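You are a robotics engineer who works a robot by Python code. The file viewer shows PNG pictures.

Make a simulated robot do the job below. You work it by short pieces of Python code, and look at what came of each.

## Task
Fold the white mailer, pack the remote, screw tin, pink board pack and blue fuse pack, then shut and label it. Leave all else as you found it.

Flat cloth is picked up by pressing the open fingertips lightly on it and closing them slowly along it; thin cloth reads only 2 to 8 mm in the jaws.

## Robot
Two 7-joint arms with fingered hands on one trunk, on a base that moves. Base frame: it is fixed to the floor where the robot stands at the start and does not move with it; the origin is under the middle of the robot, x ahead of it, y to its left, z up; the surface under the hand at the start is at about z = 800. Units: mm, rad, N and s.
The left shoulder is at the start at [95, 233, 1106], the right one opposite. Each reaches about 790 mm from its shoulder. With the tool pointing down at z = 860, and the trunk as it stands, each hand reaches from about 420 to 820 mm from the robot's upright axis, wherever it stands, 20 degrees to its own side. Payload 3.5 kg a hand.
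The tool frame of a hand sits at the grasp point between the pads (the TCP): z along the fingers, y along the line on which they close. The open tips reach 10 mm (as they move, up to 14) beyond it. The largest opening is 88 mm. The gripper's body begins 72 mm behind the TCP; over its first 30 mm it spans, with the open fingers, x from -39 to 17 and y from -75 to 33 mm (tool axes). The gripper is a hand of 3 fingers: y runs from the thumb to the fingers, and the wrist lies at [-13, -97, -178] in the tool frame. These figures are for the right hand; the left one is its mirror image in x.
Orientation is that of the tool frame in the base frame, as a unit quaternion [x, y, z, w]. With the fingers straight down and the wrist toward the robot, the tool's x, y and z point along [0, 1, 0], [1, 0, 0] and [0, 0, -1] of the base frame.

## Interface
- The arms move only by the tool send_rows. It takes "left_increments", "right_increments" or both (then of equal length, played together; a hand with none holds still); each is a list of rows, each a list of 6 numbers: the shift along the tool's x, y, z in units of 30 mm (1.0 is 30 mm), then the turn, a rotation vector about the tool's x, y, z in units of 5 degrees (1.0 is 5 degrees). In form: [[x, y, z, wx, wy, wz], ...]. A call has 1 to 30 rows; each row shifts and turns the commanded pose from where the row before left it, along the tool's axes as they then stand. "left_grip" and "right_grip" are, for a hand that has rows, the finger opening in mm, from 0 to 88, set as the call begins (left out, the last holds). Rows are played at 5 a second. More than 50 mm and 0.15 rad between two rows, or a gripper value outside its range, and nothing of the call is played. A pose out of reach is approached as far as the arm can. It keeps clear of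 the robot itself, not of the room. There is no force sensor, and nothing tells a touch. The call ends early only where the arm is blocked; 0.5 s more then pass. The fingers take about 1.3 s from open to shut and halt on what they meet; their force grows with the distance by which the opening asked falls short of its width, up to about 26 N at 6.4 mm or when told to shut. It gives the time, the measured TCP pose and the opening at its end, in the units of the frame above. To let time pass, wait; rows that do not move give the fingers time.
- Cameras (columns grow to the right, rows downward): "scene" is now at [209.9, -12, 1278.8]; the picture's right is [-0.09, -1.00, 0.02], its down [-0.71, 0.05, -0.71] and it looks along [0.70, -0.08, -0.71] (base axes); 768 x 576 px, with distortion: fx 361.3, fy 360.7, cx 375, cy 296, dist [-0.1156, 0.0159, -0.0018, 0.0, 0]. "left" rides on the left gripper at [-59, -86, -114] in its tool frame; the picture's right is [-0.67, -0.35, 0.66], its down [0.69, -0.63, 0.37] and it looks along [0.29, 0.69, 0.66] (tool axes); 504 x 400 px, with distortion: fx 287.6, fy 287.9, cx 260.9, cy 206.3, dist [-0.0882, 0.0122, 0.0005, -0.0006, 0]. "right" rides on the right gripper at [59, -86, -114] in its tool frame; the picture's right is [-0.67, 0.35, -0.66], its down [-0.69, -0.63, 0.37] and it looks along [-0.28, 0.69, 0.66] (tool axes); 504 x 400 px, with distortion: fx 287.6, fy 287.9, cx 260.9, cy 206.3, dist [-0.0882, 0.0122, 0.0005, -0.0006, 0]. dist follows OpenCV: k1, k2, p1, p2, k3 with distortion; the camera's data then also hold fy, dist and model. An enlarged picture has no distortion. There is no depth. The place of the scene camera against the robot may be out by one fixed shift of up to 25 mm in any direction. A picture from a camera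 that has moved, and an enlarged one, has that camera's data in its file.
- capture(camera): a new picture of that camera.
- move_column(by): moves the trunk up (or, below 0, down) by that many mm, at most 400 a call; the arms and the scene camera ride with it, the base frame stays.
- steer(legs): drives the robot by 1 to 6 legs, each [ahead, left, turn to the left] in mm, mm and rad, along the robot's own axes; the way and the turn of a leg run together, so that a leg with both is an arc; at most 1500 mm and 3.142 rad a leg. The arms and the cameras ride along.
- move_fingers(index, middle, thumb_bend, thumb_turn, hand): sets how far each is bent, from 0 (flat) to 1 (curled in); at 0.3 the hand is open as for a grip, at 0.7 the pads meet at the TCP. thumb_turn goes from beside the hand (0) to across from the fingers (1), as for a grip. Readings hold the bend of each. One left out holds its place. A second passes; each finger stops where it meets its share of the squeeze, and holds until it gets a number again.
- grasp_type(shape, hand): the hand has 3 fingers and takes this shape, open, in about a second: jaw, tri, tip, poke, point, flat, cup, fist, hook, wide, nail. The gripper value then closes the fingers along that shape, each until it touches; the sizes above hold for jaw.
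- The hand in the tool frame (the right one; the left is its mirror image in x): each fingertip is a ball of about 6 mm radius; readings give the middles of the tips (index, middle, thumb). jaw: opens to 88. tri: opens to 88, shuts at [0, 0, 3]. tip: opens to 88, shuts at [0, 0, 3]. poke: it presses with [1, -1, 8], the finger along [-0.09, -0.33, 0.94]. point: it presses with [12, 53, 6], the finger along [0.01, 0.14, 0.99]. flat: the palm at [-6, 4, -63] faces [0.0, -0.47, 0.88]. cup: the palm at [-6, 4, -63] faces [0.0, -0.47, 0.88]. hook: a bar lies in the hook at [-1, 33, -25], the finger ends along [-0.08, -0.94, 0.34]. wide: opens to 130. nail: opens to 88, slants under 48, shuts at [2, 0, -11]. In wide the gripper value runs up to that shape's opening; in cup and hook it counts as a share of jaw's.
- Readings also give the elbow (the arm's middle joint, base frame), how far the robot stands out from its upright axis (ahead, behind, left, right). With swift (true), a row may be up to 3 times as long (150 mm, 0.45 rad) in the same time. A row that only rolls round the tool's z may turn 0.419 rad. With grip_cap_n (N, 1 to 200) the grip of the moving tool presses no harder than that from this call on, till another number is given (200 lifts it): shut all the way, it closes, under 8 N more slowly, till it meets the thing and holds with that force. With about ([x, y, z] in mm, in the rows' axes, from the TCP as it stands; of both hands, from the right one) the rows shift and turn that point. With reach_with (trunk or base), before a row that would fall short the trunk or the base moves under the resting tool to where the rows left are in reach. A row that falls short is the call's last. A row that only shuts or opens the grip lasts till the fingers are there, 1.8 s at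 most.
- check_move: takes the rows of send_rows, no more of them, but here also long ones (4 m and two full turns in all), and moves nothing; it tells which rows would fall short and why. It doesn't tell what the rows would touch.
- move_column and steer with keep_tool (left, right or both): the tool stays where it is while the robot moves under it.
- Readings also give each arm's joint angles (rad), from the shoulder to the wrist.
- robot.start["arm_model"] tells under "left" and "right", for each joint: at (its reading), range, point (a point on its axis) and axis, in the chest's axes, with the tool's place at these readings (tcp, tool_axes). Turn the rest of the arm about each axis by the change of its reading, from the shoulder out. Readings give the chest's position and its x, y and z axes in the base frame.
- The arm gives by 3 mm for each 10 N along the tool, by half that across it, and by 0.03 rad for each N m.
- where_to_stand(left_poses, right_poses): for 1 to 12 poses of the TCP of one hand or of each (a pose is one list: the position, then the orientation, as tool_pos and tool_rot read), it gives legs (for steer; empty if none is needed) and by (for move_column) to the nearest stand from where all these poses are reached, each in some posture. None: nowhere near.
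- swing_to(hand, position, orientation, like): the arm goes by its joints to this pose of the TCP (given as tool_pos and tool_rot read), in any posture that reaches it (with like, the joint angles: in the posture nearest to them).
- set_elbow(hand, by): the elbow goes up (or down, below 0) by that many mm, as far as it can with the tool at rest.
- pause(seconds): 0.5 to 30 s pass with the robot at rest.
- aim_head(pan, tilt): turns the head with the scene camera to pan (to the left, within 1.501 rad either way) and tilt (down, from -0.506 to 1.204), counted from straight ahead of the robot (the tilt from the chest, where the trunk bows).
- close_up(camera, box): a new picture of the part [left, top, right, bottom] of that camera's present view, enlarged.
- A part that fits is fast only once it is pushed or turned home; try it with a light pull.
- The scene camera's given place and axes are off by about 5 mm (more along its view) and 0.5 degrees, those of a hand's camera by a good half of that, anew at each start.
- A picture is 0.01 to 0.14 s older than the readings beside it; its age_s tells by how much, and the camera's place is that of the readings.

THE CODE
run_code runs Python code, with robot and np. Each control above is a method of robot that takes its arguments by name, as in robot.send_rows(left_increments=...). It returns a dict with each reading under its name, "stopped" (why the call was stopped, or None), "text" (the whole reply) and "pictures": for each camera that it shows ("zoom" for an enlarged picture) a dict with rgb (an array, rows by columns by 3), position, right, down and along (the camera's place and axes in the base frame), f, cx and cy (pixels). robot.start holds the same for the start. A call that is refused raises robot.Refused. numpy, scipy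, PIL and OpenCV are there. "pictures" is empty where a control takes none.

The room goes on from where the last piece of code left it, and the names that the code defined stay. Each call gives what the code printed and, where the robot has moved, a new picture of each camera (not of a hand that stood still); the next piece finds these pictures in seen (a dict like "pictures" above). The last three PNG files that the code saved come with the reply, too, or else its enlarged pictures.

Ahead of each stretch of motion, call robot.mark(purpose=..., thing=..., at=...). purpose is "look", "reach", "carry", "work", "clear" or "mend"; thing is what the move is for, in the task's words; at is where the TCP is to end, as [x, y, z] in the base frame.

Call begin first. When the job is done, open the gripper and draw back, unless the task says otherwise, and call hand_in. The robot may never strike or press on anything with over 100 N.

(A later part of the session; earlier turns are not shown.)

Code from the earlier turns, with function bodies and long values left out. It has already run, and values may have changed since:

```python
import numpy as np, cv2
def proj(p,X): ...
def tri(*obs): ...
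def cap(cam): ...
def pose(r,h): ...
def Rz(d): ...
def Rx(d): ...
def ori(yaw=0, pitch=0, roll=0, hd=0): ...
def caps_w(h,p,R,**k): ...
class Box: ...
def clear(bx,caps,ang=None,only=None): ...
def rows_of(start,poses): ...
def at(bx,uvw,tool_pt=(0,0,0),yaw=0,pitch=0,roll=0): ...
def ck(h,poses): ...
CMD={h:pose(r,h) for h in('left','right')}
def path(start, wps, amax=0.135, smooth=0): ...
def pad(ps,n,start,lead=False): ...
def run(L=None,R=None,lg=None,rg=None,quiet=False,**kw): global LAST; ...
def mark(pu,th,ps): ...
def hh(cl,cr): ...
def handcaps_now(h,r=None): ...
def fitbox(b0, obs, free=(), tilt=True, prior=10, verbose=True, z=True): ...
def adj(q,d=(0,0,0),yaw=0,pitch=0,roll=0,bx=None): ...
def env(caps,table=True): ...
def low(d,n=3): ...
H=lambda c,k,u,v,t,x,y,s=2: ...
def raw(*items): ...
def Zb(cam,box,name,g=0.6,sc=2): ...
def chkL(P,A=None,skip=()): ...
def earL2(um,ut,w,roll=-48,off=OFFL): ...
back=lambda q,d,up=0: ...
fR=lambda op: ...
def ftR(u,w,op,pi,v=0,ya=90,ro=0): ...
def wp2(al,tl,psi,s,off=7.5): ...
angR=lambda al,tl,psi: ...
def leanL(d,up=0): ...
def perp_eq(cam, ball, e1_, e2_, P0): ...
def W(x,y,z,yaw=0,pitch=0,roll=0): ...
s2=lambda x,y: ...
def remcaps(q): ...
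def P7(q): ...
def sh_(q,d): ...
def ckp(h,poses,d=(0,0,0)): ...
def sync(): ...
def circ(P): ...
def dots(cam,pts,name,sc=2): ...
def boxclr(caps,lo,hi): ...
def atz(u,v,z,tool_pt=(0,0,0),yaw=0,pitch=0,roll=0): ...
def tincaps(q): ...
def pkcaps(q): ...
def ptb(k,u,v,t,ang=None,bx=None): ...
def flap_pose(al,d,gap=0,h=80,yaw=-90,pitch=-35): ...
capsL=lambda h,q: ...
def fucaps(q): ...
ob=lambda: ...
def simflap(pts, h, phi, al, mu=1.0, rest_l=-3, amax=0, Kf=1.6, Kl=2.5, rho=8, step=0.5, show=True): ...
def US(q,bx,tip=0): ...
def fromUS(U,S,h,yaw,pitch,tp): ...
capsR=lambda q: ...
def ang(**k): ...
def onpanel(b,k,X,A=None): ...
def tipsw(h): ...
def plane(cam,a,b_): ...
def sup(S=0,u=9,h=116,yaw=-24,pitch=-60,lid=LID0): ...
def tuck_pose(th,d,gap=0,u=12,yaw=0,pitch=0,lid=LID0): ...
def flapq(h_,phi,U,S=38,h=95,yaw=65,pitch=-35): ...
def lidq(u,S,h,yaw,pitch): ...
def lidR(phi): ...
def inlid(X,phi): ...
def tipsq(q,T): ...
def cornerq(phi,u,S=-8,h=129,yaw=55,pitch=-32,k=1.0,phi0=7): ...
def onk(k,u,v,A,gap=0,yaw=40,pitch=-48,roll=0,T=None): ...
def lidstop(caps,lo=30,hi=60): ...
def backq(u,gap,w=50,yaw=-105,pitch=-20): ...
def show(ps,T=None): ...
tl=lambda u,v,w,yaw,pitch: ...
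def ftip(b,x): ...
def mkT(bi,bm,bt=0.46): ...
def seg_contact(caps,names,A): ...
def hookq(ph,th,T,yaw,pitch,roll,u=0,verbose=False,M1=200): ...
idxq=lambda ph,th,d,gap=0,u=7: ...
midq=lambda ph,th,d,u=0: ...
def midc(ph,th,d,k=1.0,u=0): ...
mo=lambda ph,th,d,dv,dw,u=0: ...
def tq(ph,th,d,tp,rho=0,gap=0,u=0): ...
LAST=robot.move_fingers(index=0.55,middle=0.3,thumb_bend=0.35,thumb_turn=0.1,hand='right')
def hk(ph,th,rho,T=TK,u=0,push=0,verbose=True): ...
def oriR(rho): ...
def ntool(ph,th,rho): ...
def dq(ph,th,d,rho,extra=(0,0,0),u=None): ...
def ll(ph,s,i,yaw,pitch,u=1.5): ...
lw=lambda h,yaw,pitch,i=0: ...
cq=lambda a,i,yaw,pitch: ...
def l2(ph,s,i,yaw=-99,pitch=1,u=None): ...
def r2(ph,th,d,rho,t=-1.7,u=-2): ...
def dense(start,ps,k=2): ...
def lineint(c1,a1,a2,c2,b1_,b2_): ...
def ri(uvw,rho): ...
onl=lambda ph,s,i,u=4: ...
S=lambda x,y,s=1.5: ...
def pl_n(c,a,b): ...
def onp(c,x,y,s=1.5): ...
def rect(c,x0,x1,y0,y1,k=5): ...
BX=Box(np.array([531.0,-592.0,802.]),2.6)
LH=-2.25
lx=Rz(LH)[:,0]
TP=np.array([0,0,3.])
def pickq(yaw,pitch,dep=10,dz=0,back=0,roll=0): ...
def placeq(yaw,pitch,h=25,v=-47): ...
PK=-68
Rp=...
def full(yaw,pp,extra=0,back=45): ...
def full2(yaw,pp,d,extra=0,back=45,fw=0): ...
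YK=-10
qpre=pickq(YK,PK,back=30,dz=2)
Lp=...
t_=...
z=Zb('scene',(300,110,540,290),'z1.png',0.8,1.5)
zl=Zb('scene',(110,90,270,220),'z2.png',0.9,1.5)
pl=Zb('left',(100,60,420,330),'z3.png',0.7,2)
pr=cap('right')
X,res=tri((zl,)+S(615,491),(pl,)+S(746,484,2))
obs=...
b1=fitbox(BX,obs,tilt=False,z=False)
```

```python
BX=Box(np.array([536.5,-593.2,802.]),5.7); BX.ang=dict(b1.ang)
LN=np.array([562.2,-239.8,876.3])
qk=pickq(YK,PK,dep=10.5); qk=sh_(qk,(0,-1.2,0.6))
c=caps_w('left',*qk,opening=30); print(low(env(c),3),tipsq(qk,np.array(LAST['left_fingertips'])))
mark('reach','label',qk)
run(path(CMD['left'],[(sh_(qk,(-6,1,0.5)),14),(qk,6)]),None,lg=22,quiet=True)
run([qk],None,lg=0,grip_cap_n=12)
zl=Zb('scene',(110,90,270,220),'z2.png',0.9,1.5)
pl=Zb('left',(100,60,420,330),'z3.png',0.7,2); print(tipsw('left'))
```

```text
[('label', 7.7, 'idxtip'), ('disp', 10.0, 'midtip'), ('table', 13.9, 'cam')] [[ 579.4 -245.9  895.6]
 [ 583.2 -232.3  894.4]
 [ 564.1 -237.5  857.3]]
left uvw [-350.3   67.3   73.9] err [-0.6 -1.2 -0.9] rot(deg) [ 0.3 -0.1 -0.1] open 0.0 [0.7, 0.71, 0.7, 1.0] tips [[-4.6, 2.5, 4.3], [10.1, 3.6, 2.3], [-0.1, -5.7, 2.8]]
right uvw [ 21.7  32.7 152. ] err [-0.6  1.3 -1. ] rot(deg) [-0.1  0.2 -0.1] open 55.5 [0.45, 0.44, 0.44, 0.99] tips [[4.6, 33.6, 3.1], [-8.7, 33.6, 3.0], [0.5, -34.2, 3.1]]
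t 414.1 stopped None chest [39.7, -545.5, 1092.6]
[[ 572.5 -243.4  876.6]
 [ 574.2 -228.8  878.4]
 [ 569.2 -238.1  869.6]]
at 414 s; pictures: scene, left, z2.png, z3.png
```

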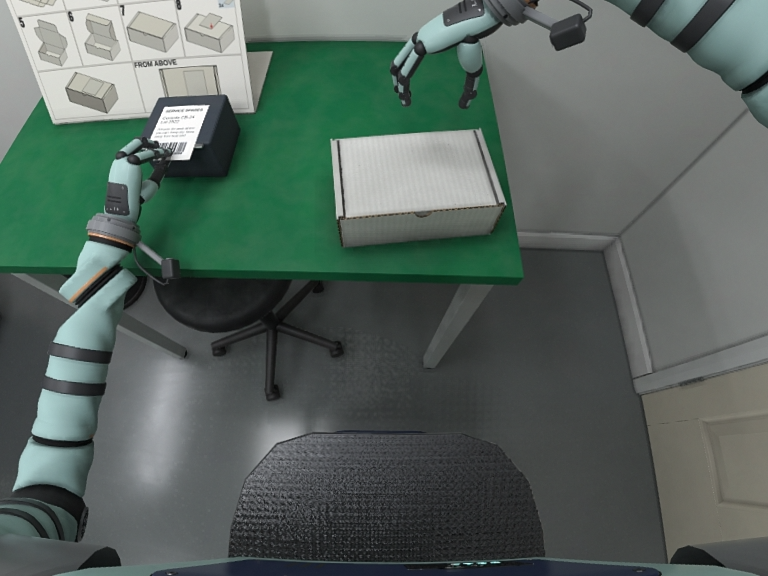

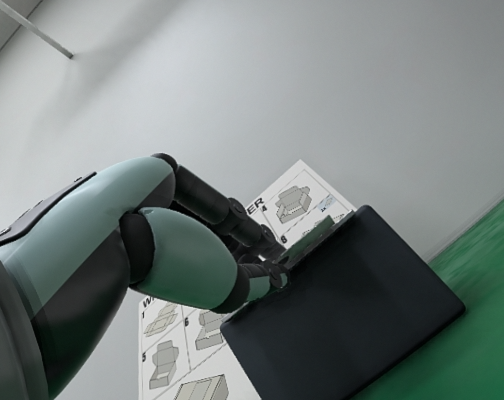

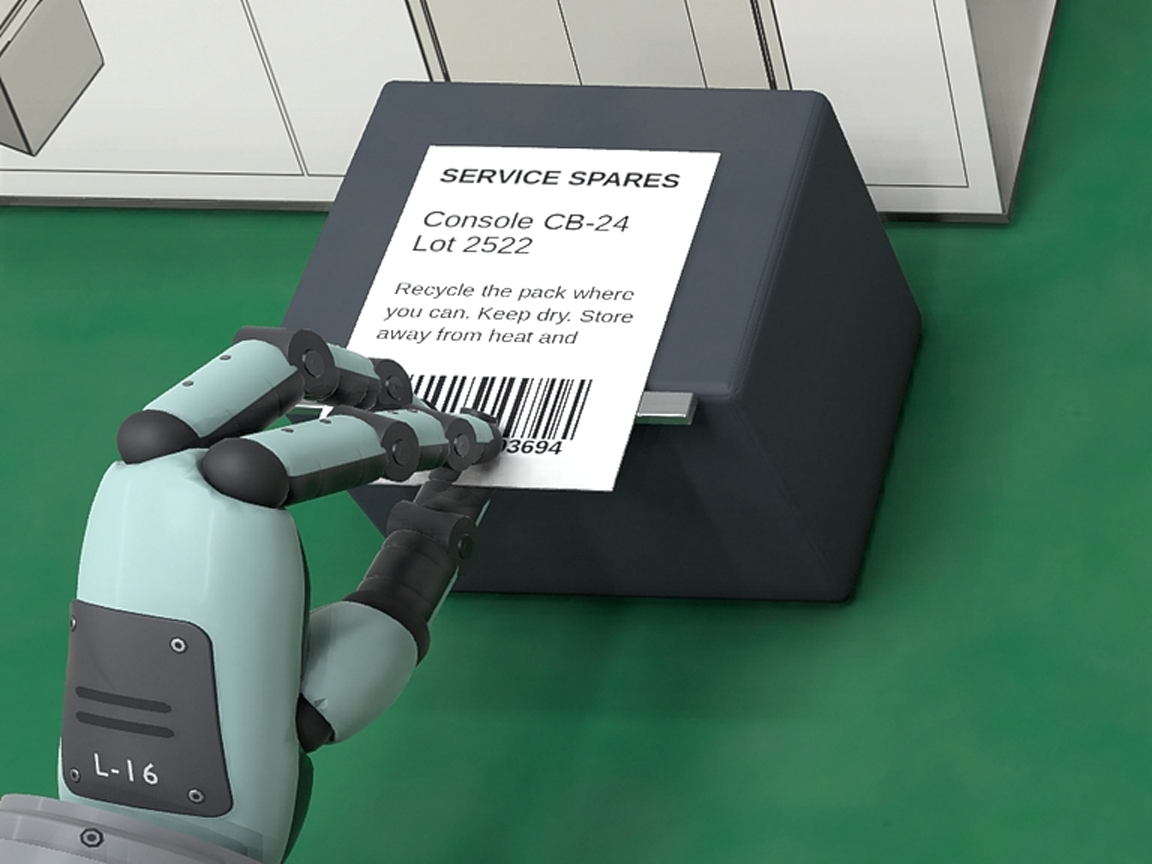

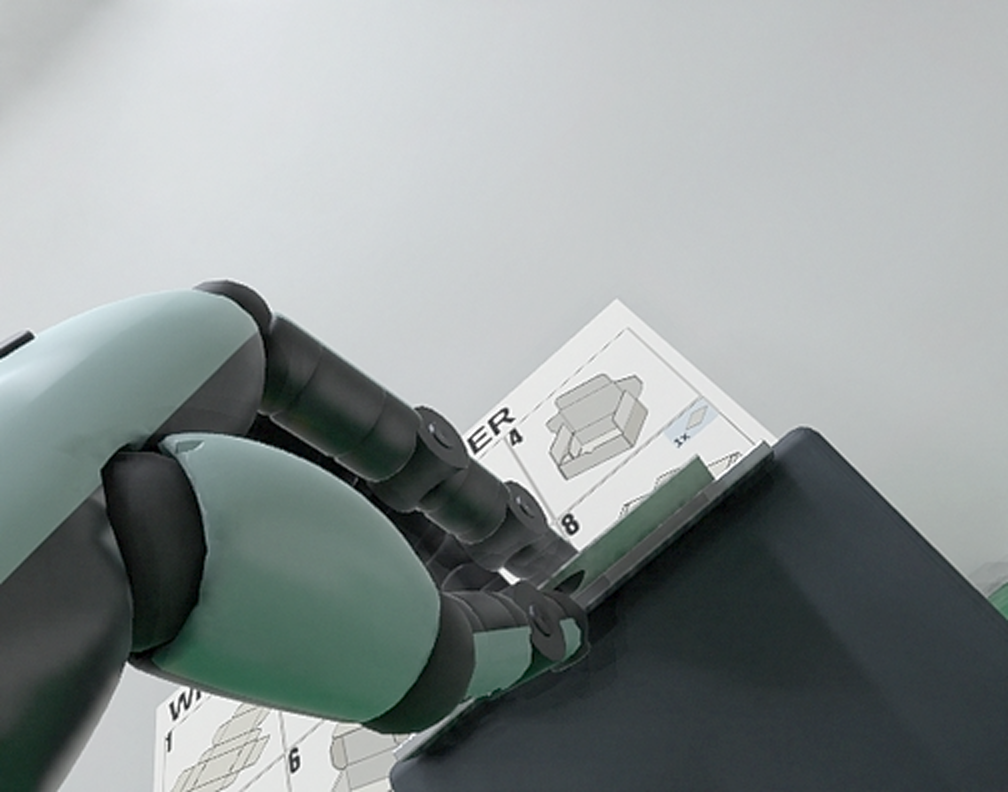

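```python
q1=sh_(qk,-lx*10+[0,0,2]); q2=sh_(qk,-lx*30+[0,0,12])
mark('work','label: draw it off the dispenser',q2)
run(path(CMD['left'],[(q1,5),(q2,9)]),None)
zl=Zb('scene',(110,90,270,220),'z2.png',0.9,1.5)
pl=Zb('left',(100,60,420,330),'z3.png',0.7,2); print(tipsw('left'))
```

```text
left uvw [-347.7   82.    74.4] err [ -2.1 -16.2  11.6] rot(deg) [ 1.1 -0.3 -0.4] open 0.0 [0.7, 0.7, 0.71, 1.0] tips [[-7.2, 4.0, 4.3], [9.7, 4.6, 2.9], [-1.7, -5.1, 1.9]]
right uvw [ 21.3  26.8 155.7] err [-1.  -4.6  2.7] rot(deg) [0.1 0.2 0.1] open 55.5 [0.45, 0.44, 0.44, 0.99] tips [[4.6, 33.6, 3.1], [-8.7, 33.6, 3.0], [0.5, -34.2, 3.1]]
t 415.6 stopped None chest [29.7, -546.5, 1094.1]
[[ 587.3 -247.3  878.6]
 [ 590.  -230.6  879.7]
 [ 583.2 -240.7  871. ]]
at 416 s; pictures: scene, right, left, z2.png, z3.png
```

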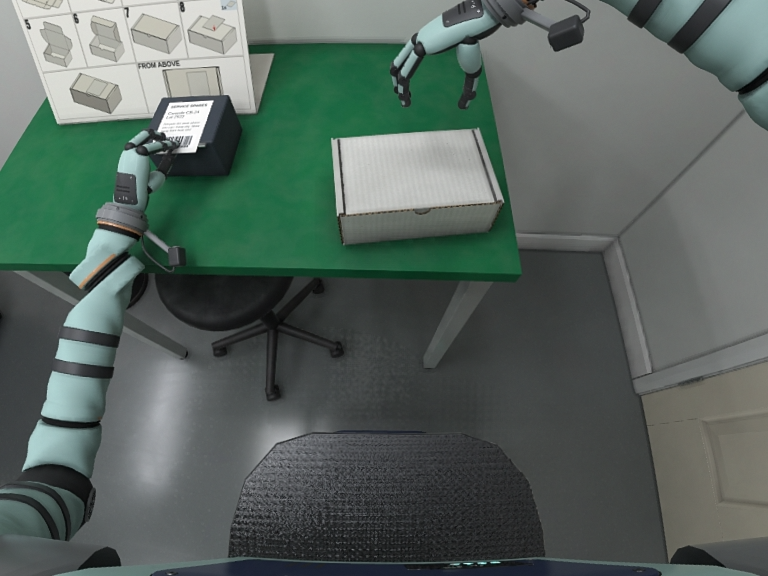

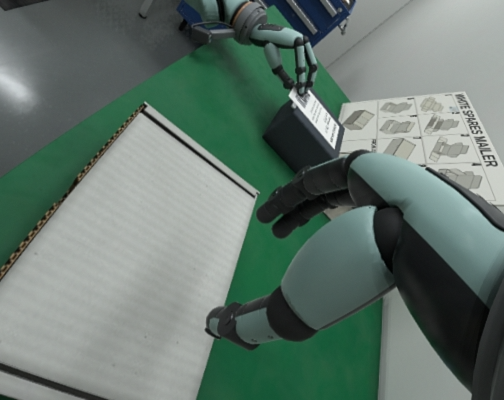

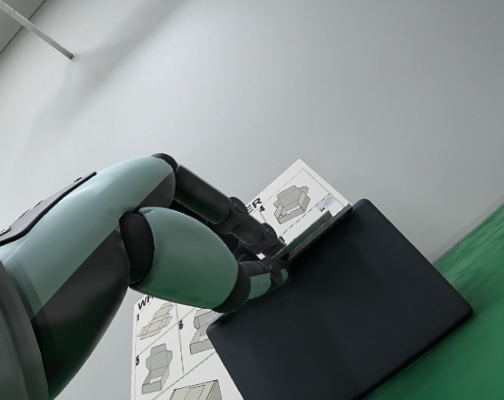

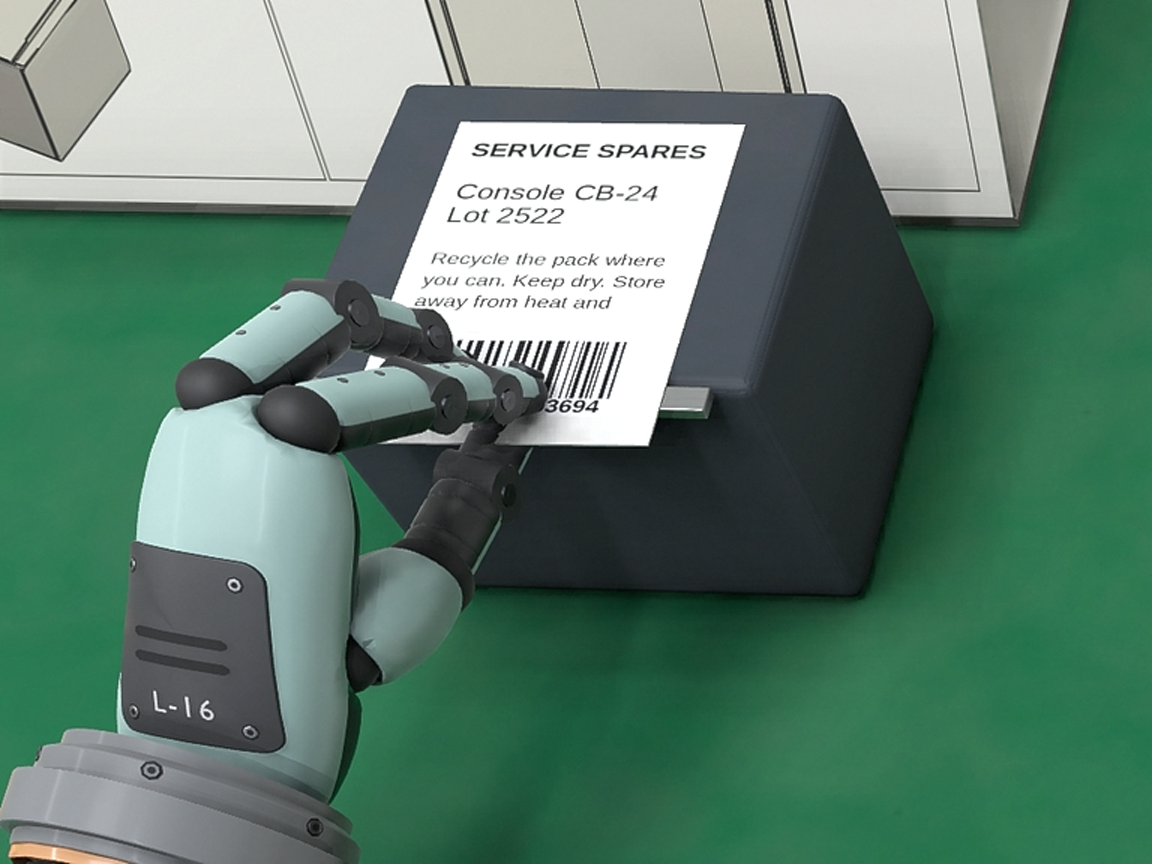

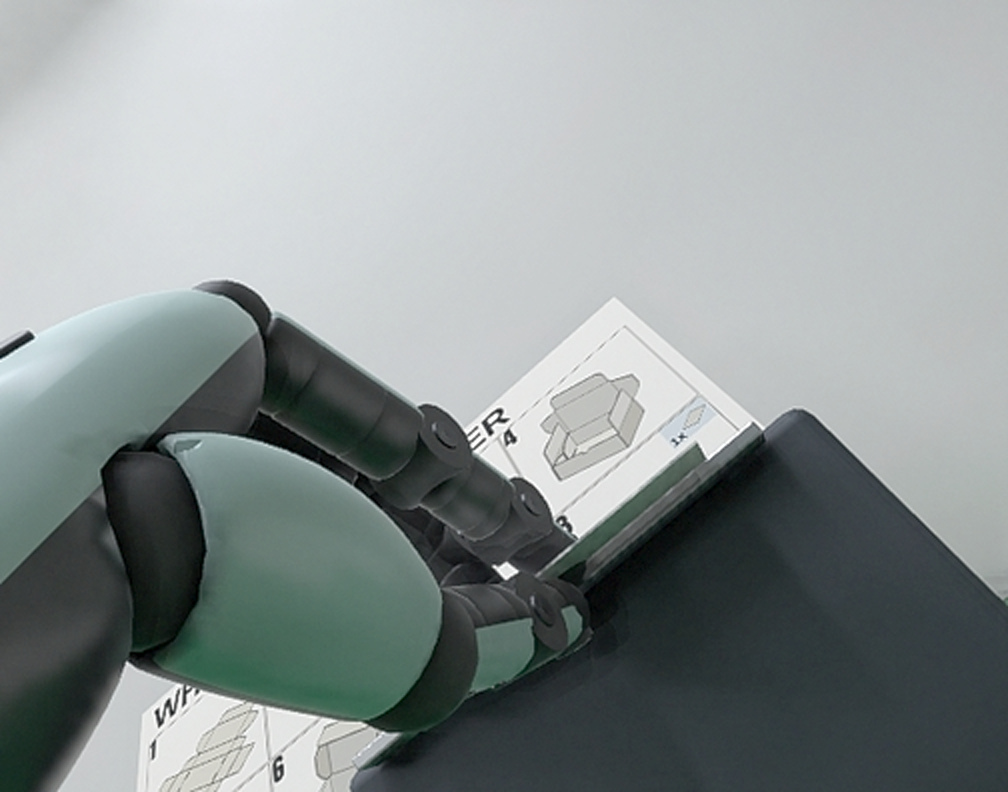

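```python
mv=lambda q,d:(q[0]+np.array(d,float),q[1])
q0=mv(qk,lx*12+[0,0,2]); q1=mv(qk,-lx*8+[0,0,7]); q2=mv(qk,-lx*32+[0,0,30])
print([np.round(q[0],1) for q in (CMD['left'],q0,q1,q2)])
assert q2[0][0]<qk[0][0]-25 and q2[0][2]>qk[0][2]+20
mark('mend','label: back off from the dispenser and lift it',q2)
run(path(CMD['left'],[(q0,14),(q1,12),(q2,12)],smooth=1),None)
zl=Zb('scene',(110,90,270,220),'z2.png',0.9,1.5)
pl=Zb('left',(100,60,420,330),'z3.png',0.7,2); print(tipsw('left'))
pr=Zb('right',(220,0,360,180),'z1.png',0.7,2)
```

```text
[array([ 600. , -239.6,  864.8]), array([ 582. , -238.9,  878.8]), array([ 562. , -238.1,  883.8]), array([ 538. , -237.2,  906.8])]
left uvw [-354.3   35.3  104.4] err [-0.2 -1.6 -0.4] rot(deg) [ 0.3 -0.1 -0. ] open 0.0 [0.7, 0.71, 0.71, 1.0] tips [[-1.9, 2.8, 3.8], [9.3, 3.0, 2.8], [-0.2, -4.7, 1.2]]
right uvw [ 20.4  31.8 152.8] err [-1.9  0.4 -0.2] rot(deg) [-0.1  0.2 -0.1] open 55.5 [0.45, 0.44, 0.44, 0.99] tips [[4.6, 33.6, 3.1], [-8.7, 33.6, 3.0], [0.5, -34.2, 3.1]]
t 417.4 stopped None chest [39.1, -545.8, 1092.9]
[[ 540.5 -239.9  907.6]
 [ 542.  -228.8  908.2]
 [ 535.7 -237.2  901.6]]
at 417 s; pictures: scene, right, left, z2.png, z3.png, z1.png
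```

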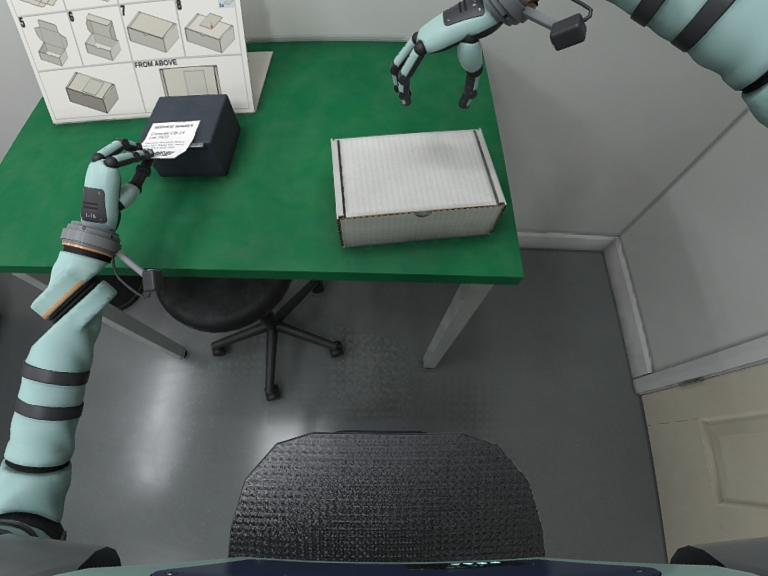

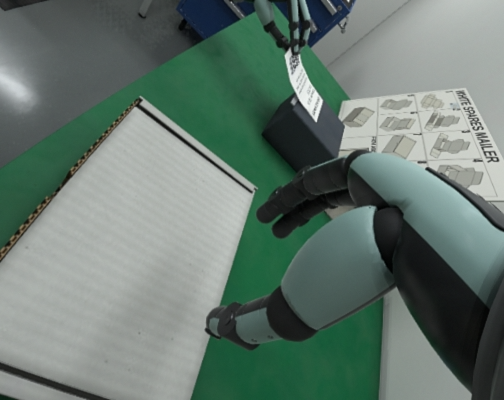

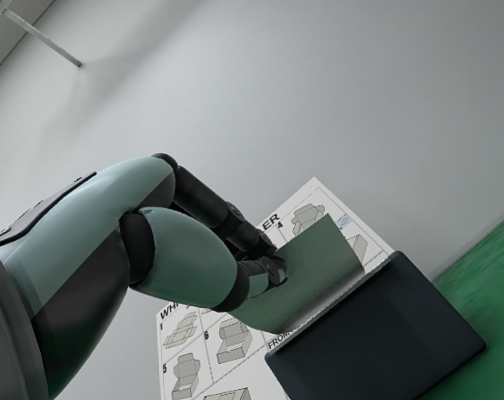

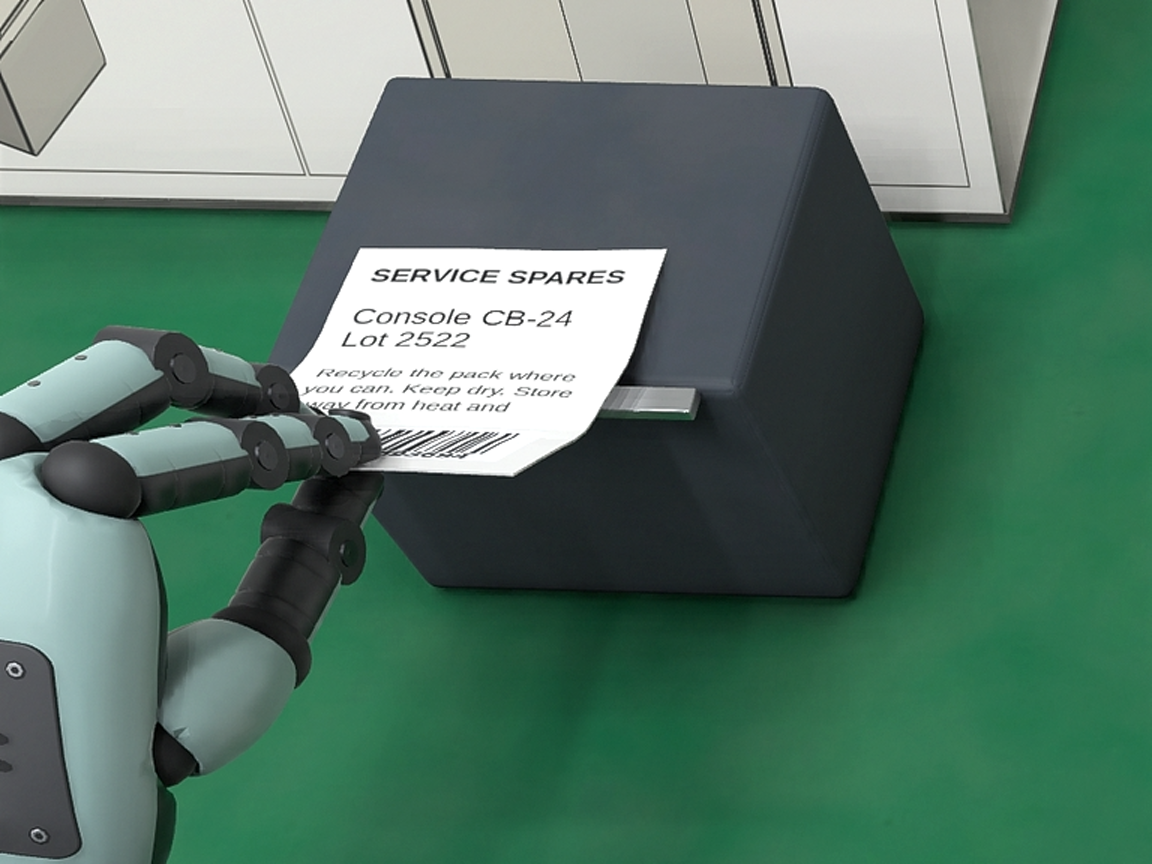

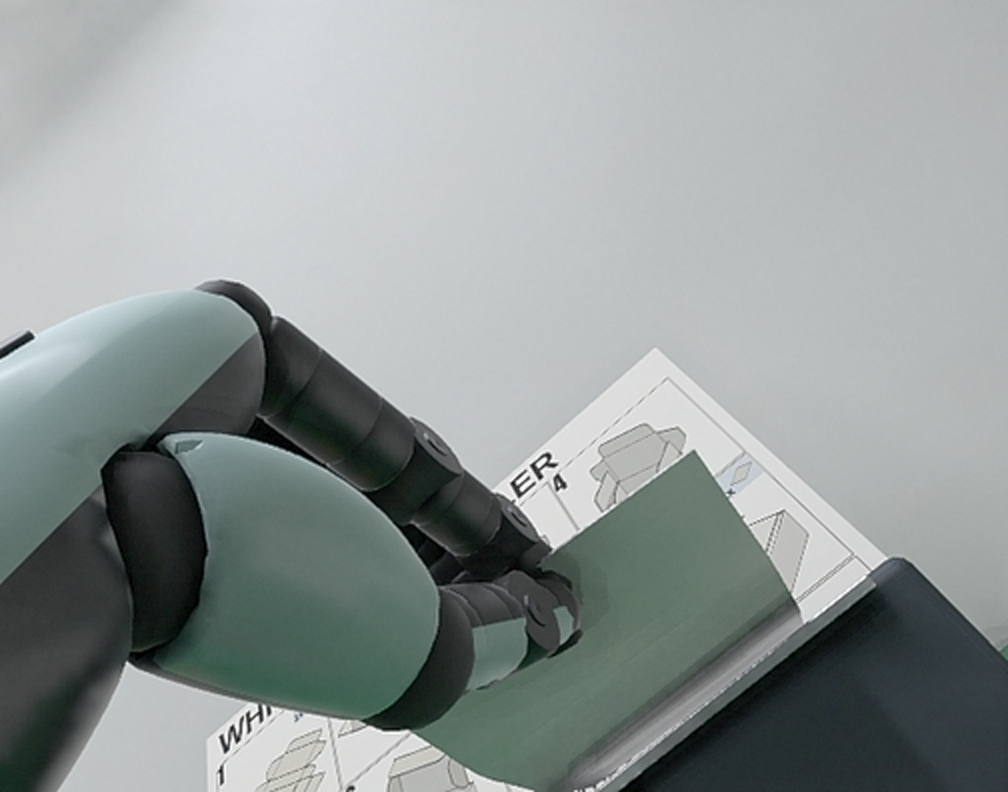

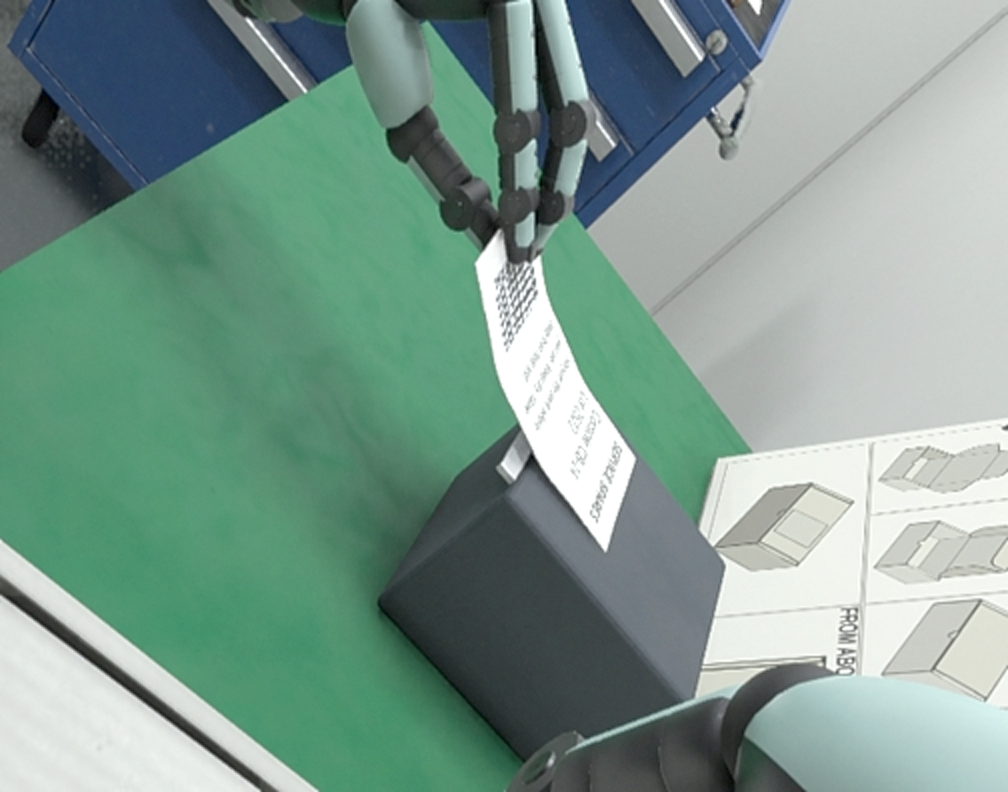

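```python
R0k=CMD['left'][1]
def lq(xyz,yaw,pitch,hd=None): R_=ori(yaw,pitch,0,BX.hd if hd is None else hd); return (np.array(xyz,float)-R_@TP,R_)
lb=lambda u,v,w,pitch,yaw=YK: at(BX,(u,v,71+w),TP,yaw,pitch)
C1=path(CMD['left'],[(lq((520,-245,950),YK,-76,LH),22),(lq((515,-300,985),YK,-84,0),32),(lq((520,-420,990),YK,-90,3),40)],smooth=2)
for pit in (-75,-90,-100):
    C2=path(C1[-1],[(lb(20,10,112,pit),45),(lb(20,-15,70,pit),30),(lb(20,-48,24,-78),30),(lb(12,-95,30,-78),30)],amax=0.2)
    print(len(C1),len(C2),ck('left',C1+C2))
```

```text
8 10 every row is in reach
8 10 every row is in reach
8 10 every row is in reach
at 417 s; pictures: scene
```

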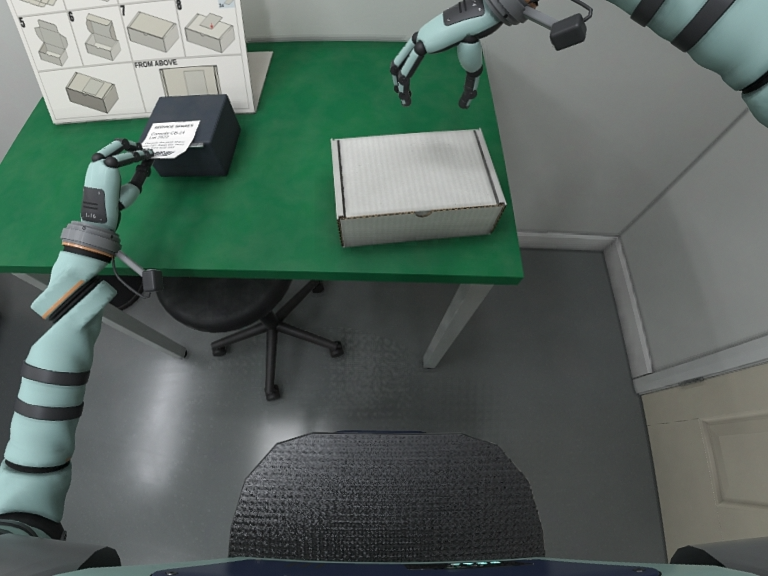

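```python
print([np.round(q[0]).tolist() for q in C1])
mark('carry','label',C1[-1])
run(C1,None)
print(LAST['left_elbow'],LAST['left_joint angles'])
zl=Zb('scene',(170,70,370,230),'z2.png',0.9,1.5)
pl=cap('left'); pr=cap('right'); raw((pr,2),(zl,1.5),(pl,2)); print(tipsw('left'))
```

```text
[[530.0, -241.0, 925.0], [522.0, -248.0, 942.0], [517.0, -262.0, 958.0], [514.0, -285.0, 972.0], [514.0, -314.0, 982.0], [514.0, -347.0, 987.0], [516.0, -383.0, 989.0], [517.0, -420.0, 990.0]]
left uvw [-174.6   -5.   189.5] err [ 0.1 -2.8  1.5] rot(deg) [-0.   0.1 -0.2] open 0.0 [0.7, 0.71, 0.7, 1.0] tips [[-4.7, 2.9, 3.4], [10.3, 3.2, 2.9], [-0.2, -4.7, 1.2]]
right uvw [ 20.9  32.  152.4] err [-1.4  0.6 -0.6] rot(deg) [-0.1  0.2 -0.1] open 55.5 [0.45, 0.44, 0.44, 0.99] tips [[4.6, 33.6, 3.1], [-8.7, 33.6, 3.0], [0.5, -34.2, 3.1]]
t 419.6 stopped None chest [39.7, -546.9, 1093.2]
[73.3, -354.7, 789.7] [0.098, -0.141, -0.152, 2.157, -0.393, 0.188, 0.131]
[[ 517.  -425.1  994.4]
 [ 518.4 -410.1  994.7]
 [ 515.4 -420.3  986.8]]
at 420 s; pictures: scene, left, z1.png, z2.png, z3.png
```

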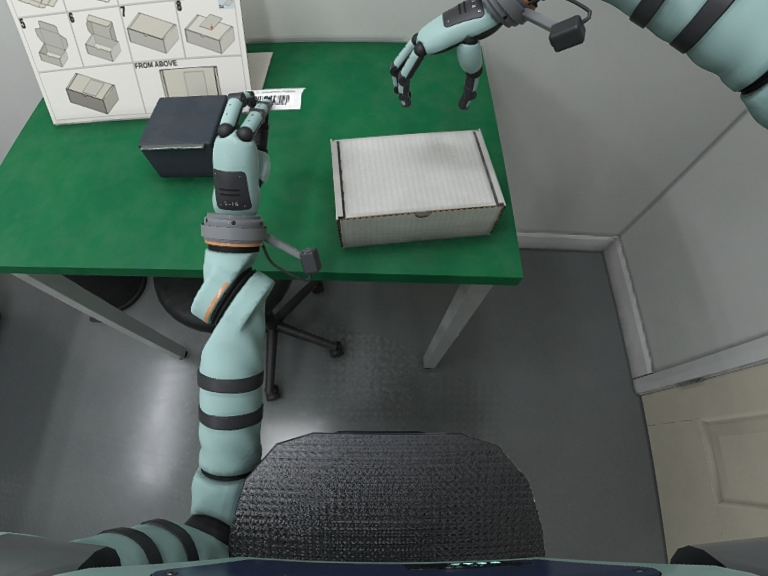

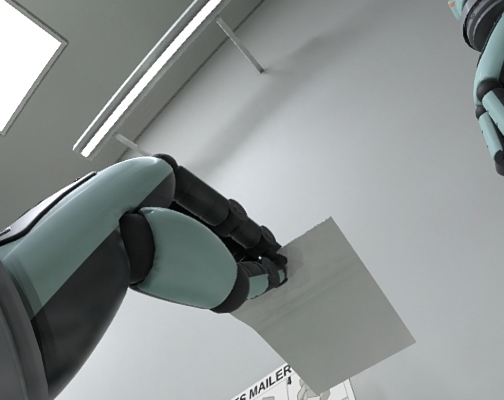

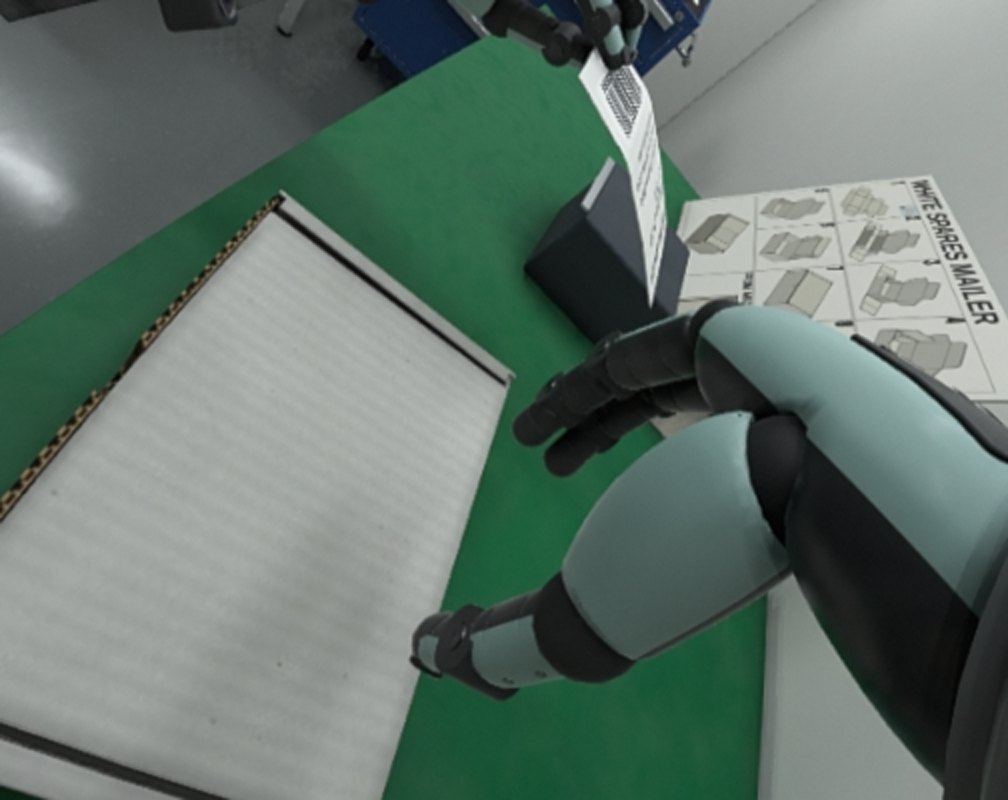

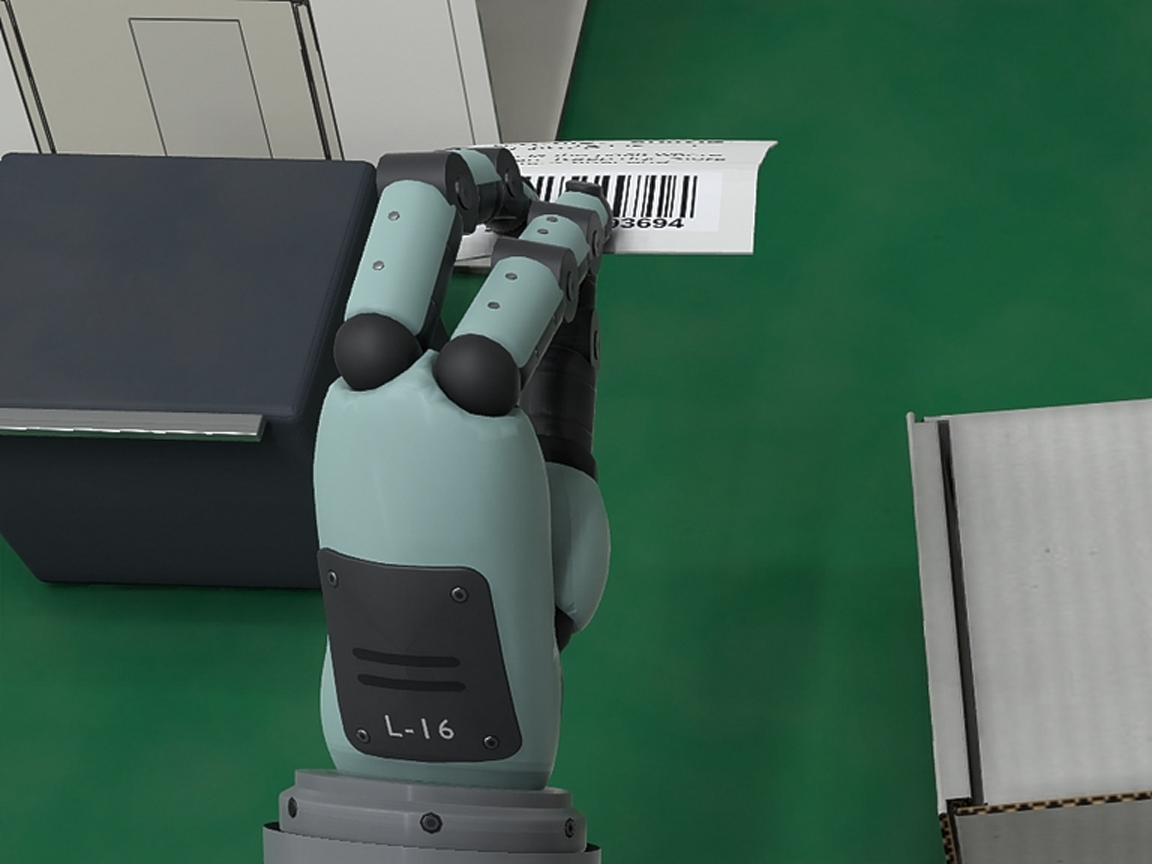

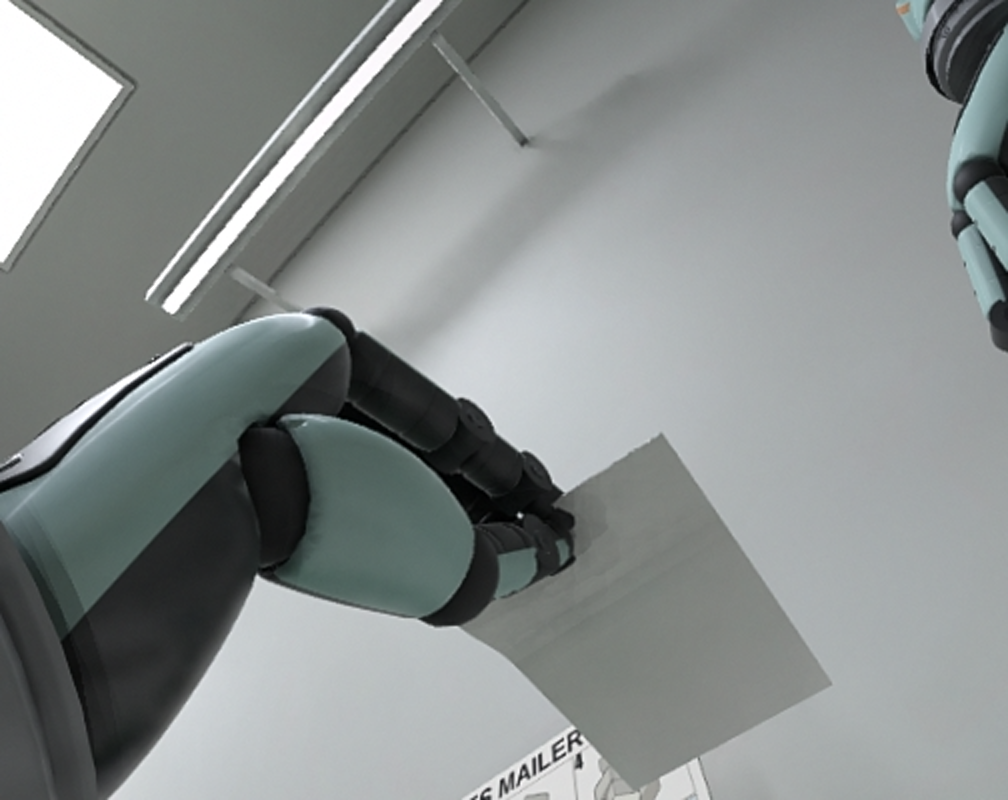

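```python
pL,RL=pose(LAST,'left')
def rep(nm,*o):
    X,res=tri(*o); print(nm,'box',np.round(BX.b(X),1),'rel pinch',np.round((X-(pL+RL@TP))@BX.R,1),res); return X
NR=rep('NR',(pl,)+S(662,433,2),(zl,)+S(753,254),(pr,)+S(579,76,2))
rep('NR L+S',(pl,)+S(662,433,2),(zl,)+S(753,254))
FRr=rep('FR',(pl,)+S(832,684,2),(zl,)+S(778,141),(pr,)+S(650,307,2))
rep('FR L+S',(pl,)+S(832,684,2),(zl,)+S(778,141)); rep('FR L+R',(pl,)+S(832,684,2),(pr,)+S(650,307,2))
FL=rep('FL',(pl,)+S(637,792,2),(pr,)+S(667,228,2))
print(np.linalg.norm(FRr-NR),np.linalg.norm(FRr-FL))
zr=Zb('right',(260,10,380,170),'z1.png',0.7,2)
zl2=Zb('left',(220,200,430,400),'z2.png',0.8,2)
zs=Zb('scene',(225,70,320,130),'z3.png',1.2,1.5)
```

```text
NR box [-134.5   -9.3  189.4] rel pinch [39.4 -7.2 -0.1] [2.1, 1.5, 2.2]
NR L+S box [-134.3   -6.6  188.6] rel pinch [39.6 -4.6 -0.9] [0.6, 0.6]
FR box [-135.7   93.3  139.9] rel pinch [ 38.1  95.4 -49.6] [2.5, 2.7, 2.4]
FR L+S box [-135.2   99.6  138.2] rel pinch [ 38.7 101.7 -51.3] [0.5, 0.5]
FR L+R box [-136.9   92.2  138.8] rel pinch [ 37.   94.3 -50.7] [1.9, 1.9]
FL box [-213.8   96.9  142.1] rel pinch [-39.9  99.  -47.4] [1.3, 1.3]
113.9378426329545 78.13408301862383
at 420 s; pictures: z1.png, z2.png, z3.png
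```

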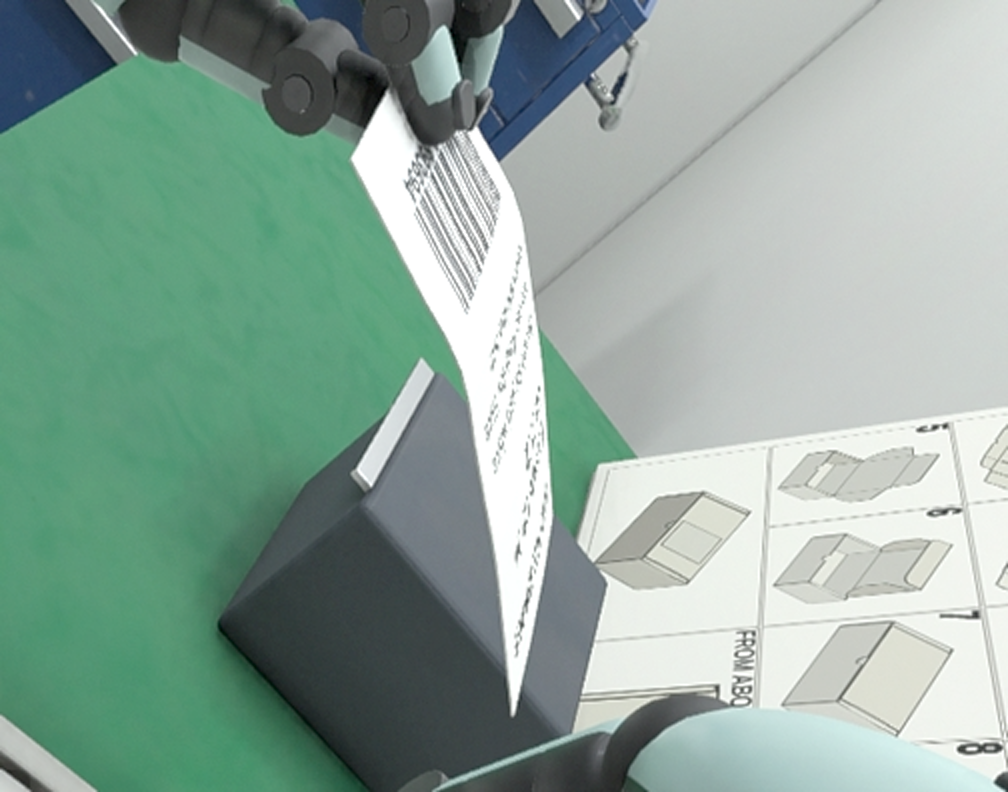

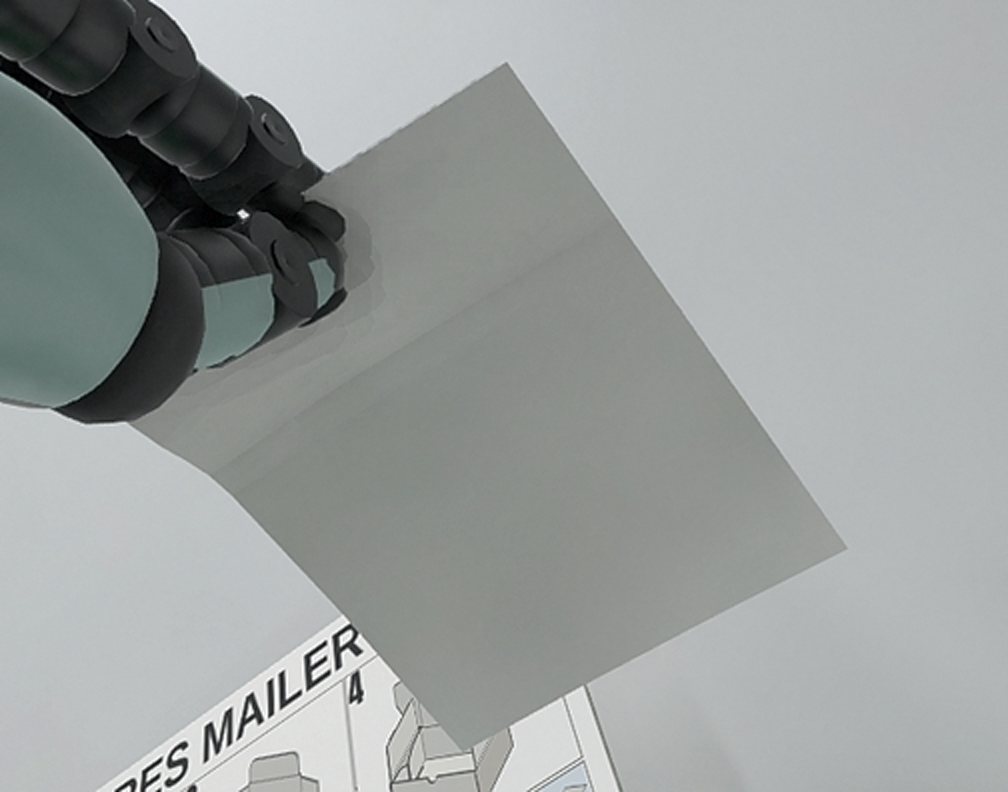

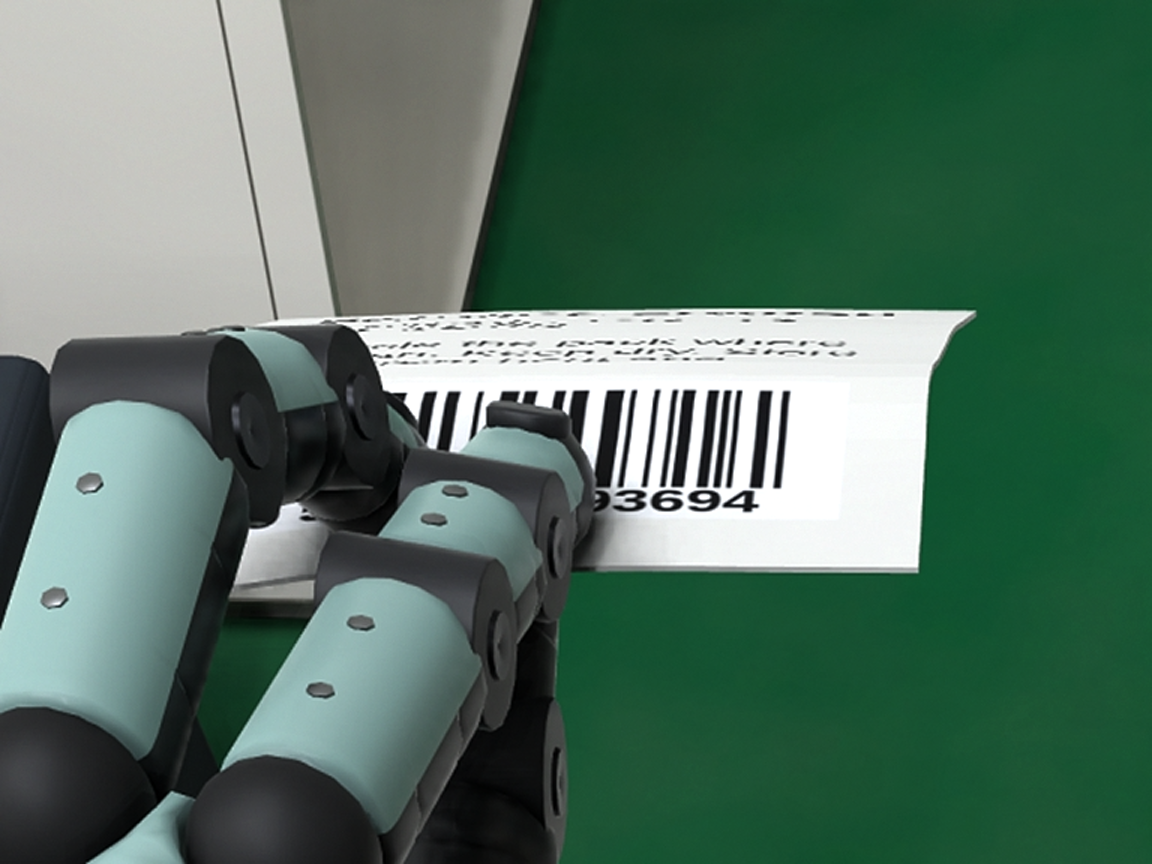

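```python
YL=YK-2.7+1.3
lb=lambda u,v,h,pitch: at(BX,(u,v,71+h),TP,YL,pitch)
qA=lb(20.5,-38,62,-90)
C2=path(CMD['left'],[(lb(-80,-22,86,-90),34),(lb(-5,-36,66,-90),28),(qA,14)],smooth=2)
C3=path(qA,[(lb(20.5,-38.5,49,-90),7),(lb(20.5,-43,36,-83),7),(lb(20.5,-45,25,-75),6)],smooth=1)
C4=path(C3[-1],[(lb(16,-72,27,-75),10),(lb(-10,-105,45,-72),22)])
print(len(C2),len(C3),len(C4),ck('left',C2+C3+C4))
Tc=np.array(LAST['left_fingertips'])
for q in C2[-3:]+C3+C4[:3]:
    c=caps_w('left',*q,tips=Tc); print(np.round(BX.b(q[0]+q[1]@TP),1),low(clear(BX,c),1),low(env(c),1),hh(c,handcaps_now('right'))[0])
```

```text
8 6 5 every row is in reach
[-11.1 -34.4 139.1] [('F', 36.6, 'thenar')] [('table', 37.2, 'cam')] 54.3
[  6.3 -36.7 135.5] [('F', 33.7, 'thumb')] [('table', 34.0, 'cam')] 57.2
[ 20.5 -38.  133. ] [('F', 31.5, 'thumb')] [('table', 31.6, 'cam')] 58.0
[ 20.5 -38.2 126.5] [('F', 25.2, 'thumb')] [('table', 26.7, 'cam')] 59.7
[ 20.5 -39.  120.1] [('F', 19.6, 'thumb')] [('table', 24.8, 'cam')] 62.3
[ 20.5 -40.7 113.7] [('F', 15.3, 'thumb')] [('table', 28.5, 'cam')] 66.0
[ 20.5 -42.6 107.6] [('F', 11.5, 'thumb')] [('table', 35.1, 'cam')] 70.2
[ 20.5 -43.9 101.7] [('F', 7.6, 'thumb')] [('table', 42.1, 'cam')] 74.0
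[ 20.5 -45.   96. ] [('F', 3.6, 'thumb')] [('table', 49.1, 'cam')] 77.8
[ 18.9 -54.5  96.7] [('F', 6.2, 'thumb')] [('table', 57.7, 'cam')] 85.4
[ 17.3 -64.   97.4] [('F', 12.4, 'thumb')] [('table', 66.6, 'cam')] 93.3
[ 14.1 -74.4  99.3] [('F', 18.7, 'thumb')] [('table', 77.5, 'thumb')] 102.2
at 420 s; pictures: scene
```

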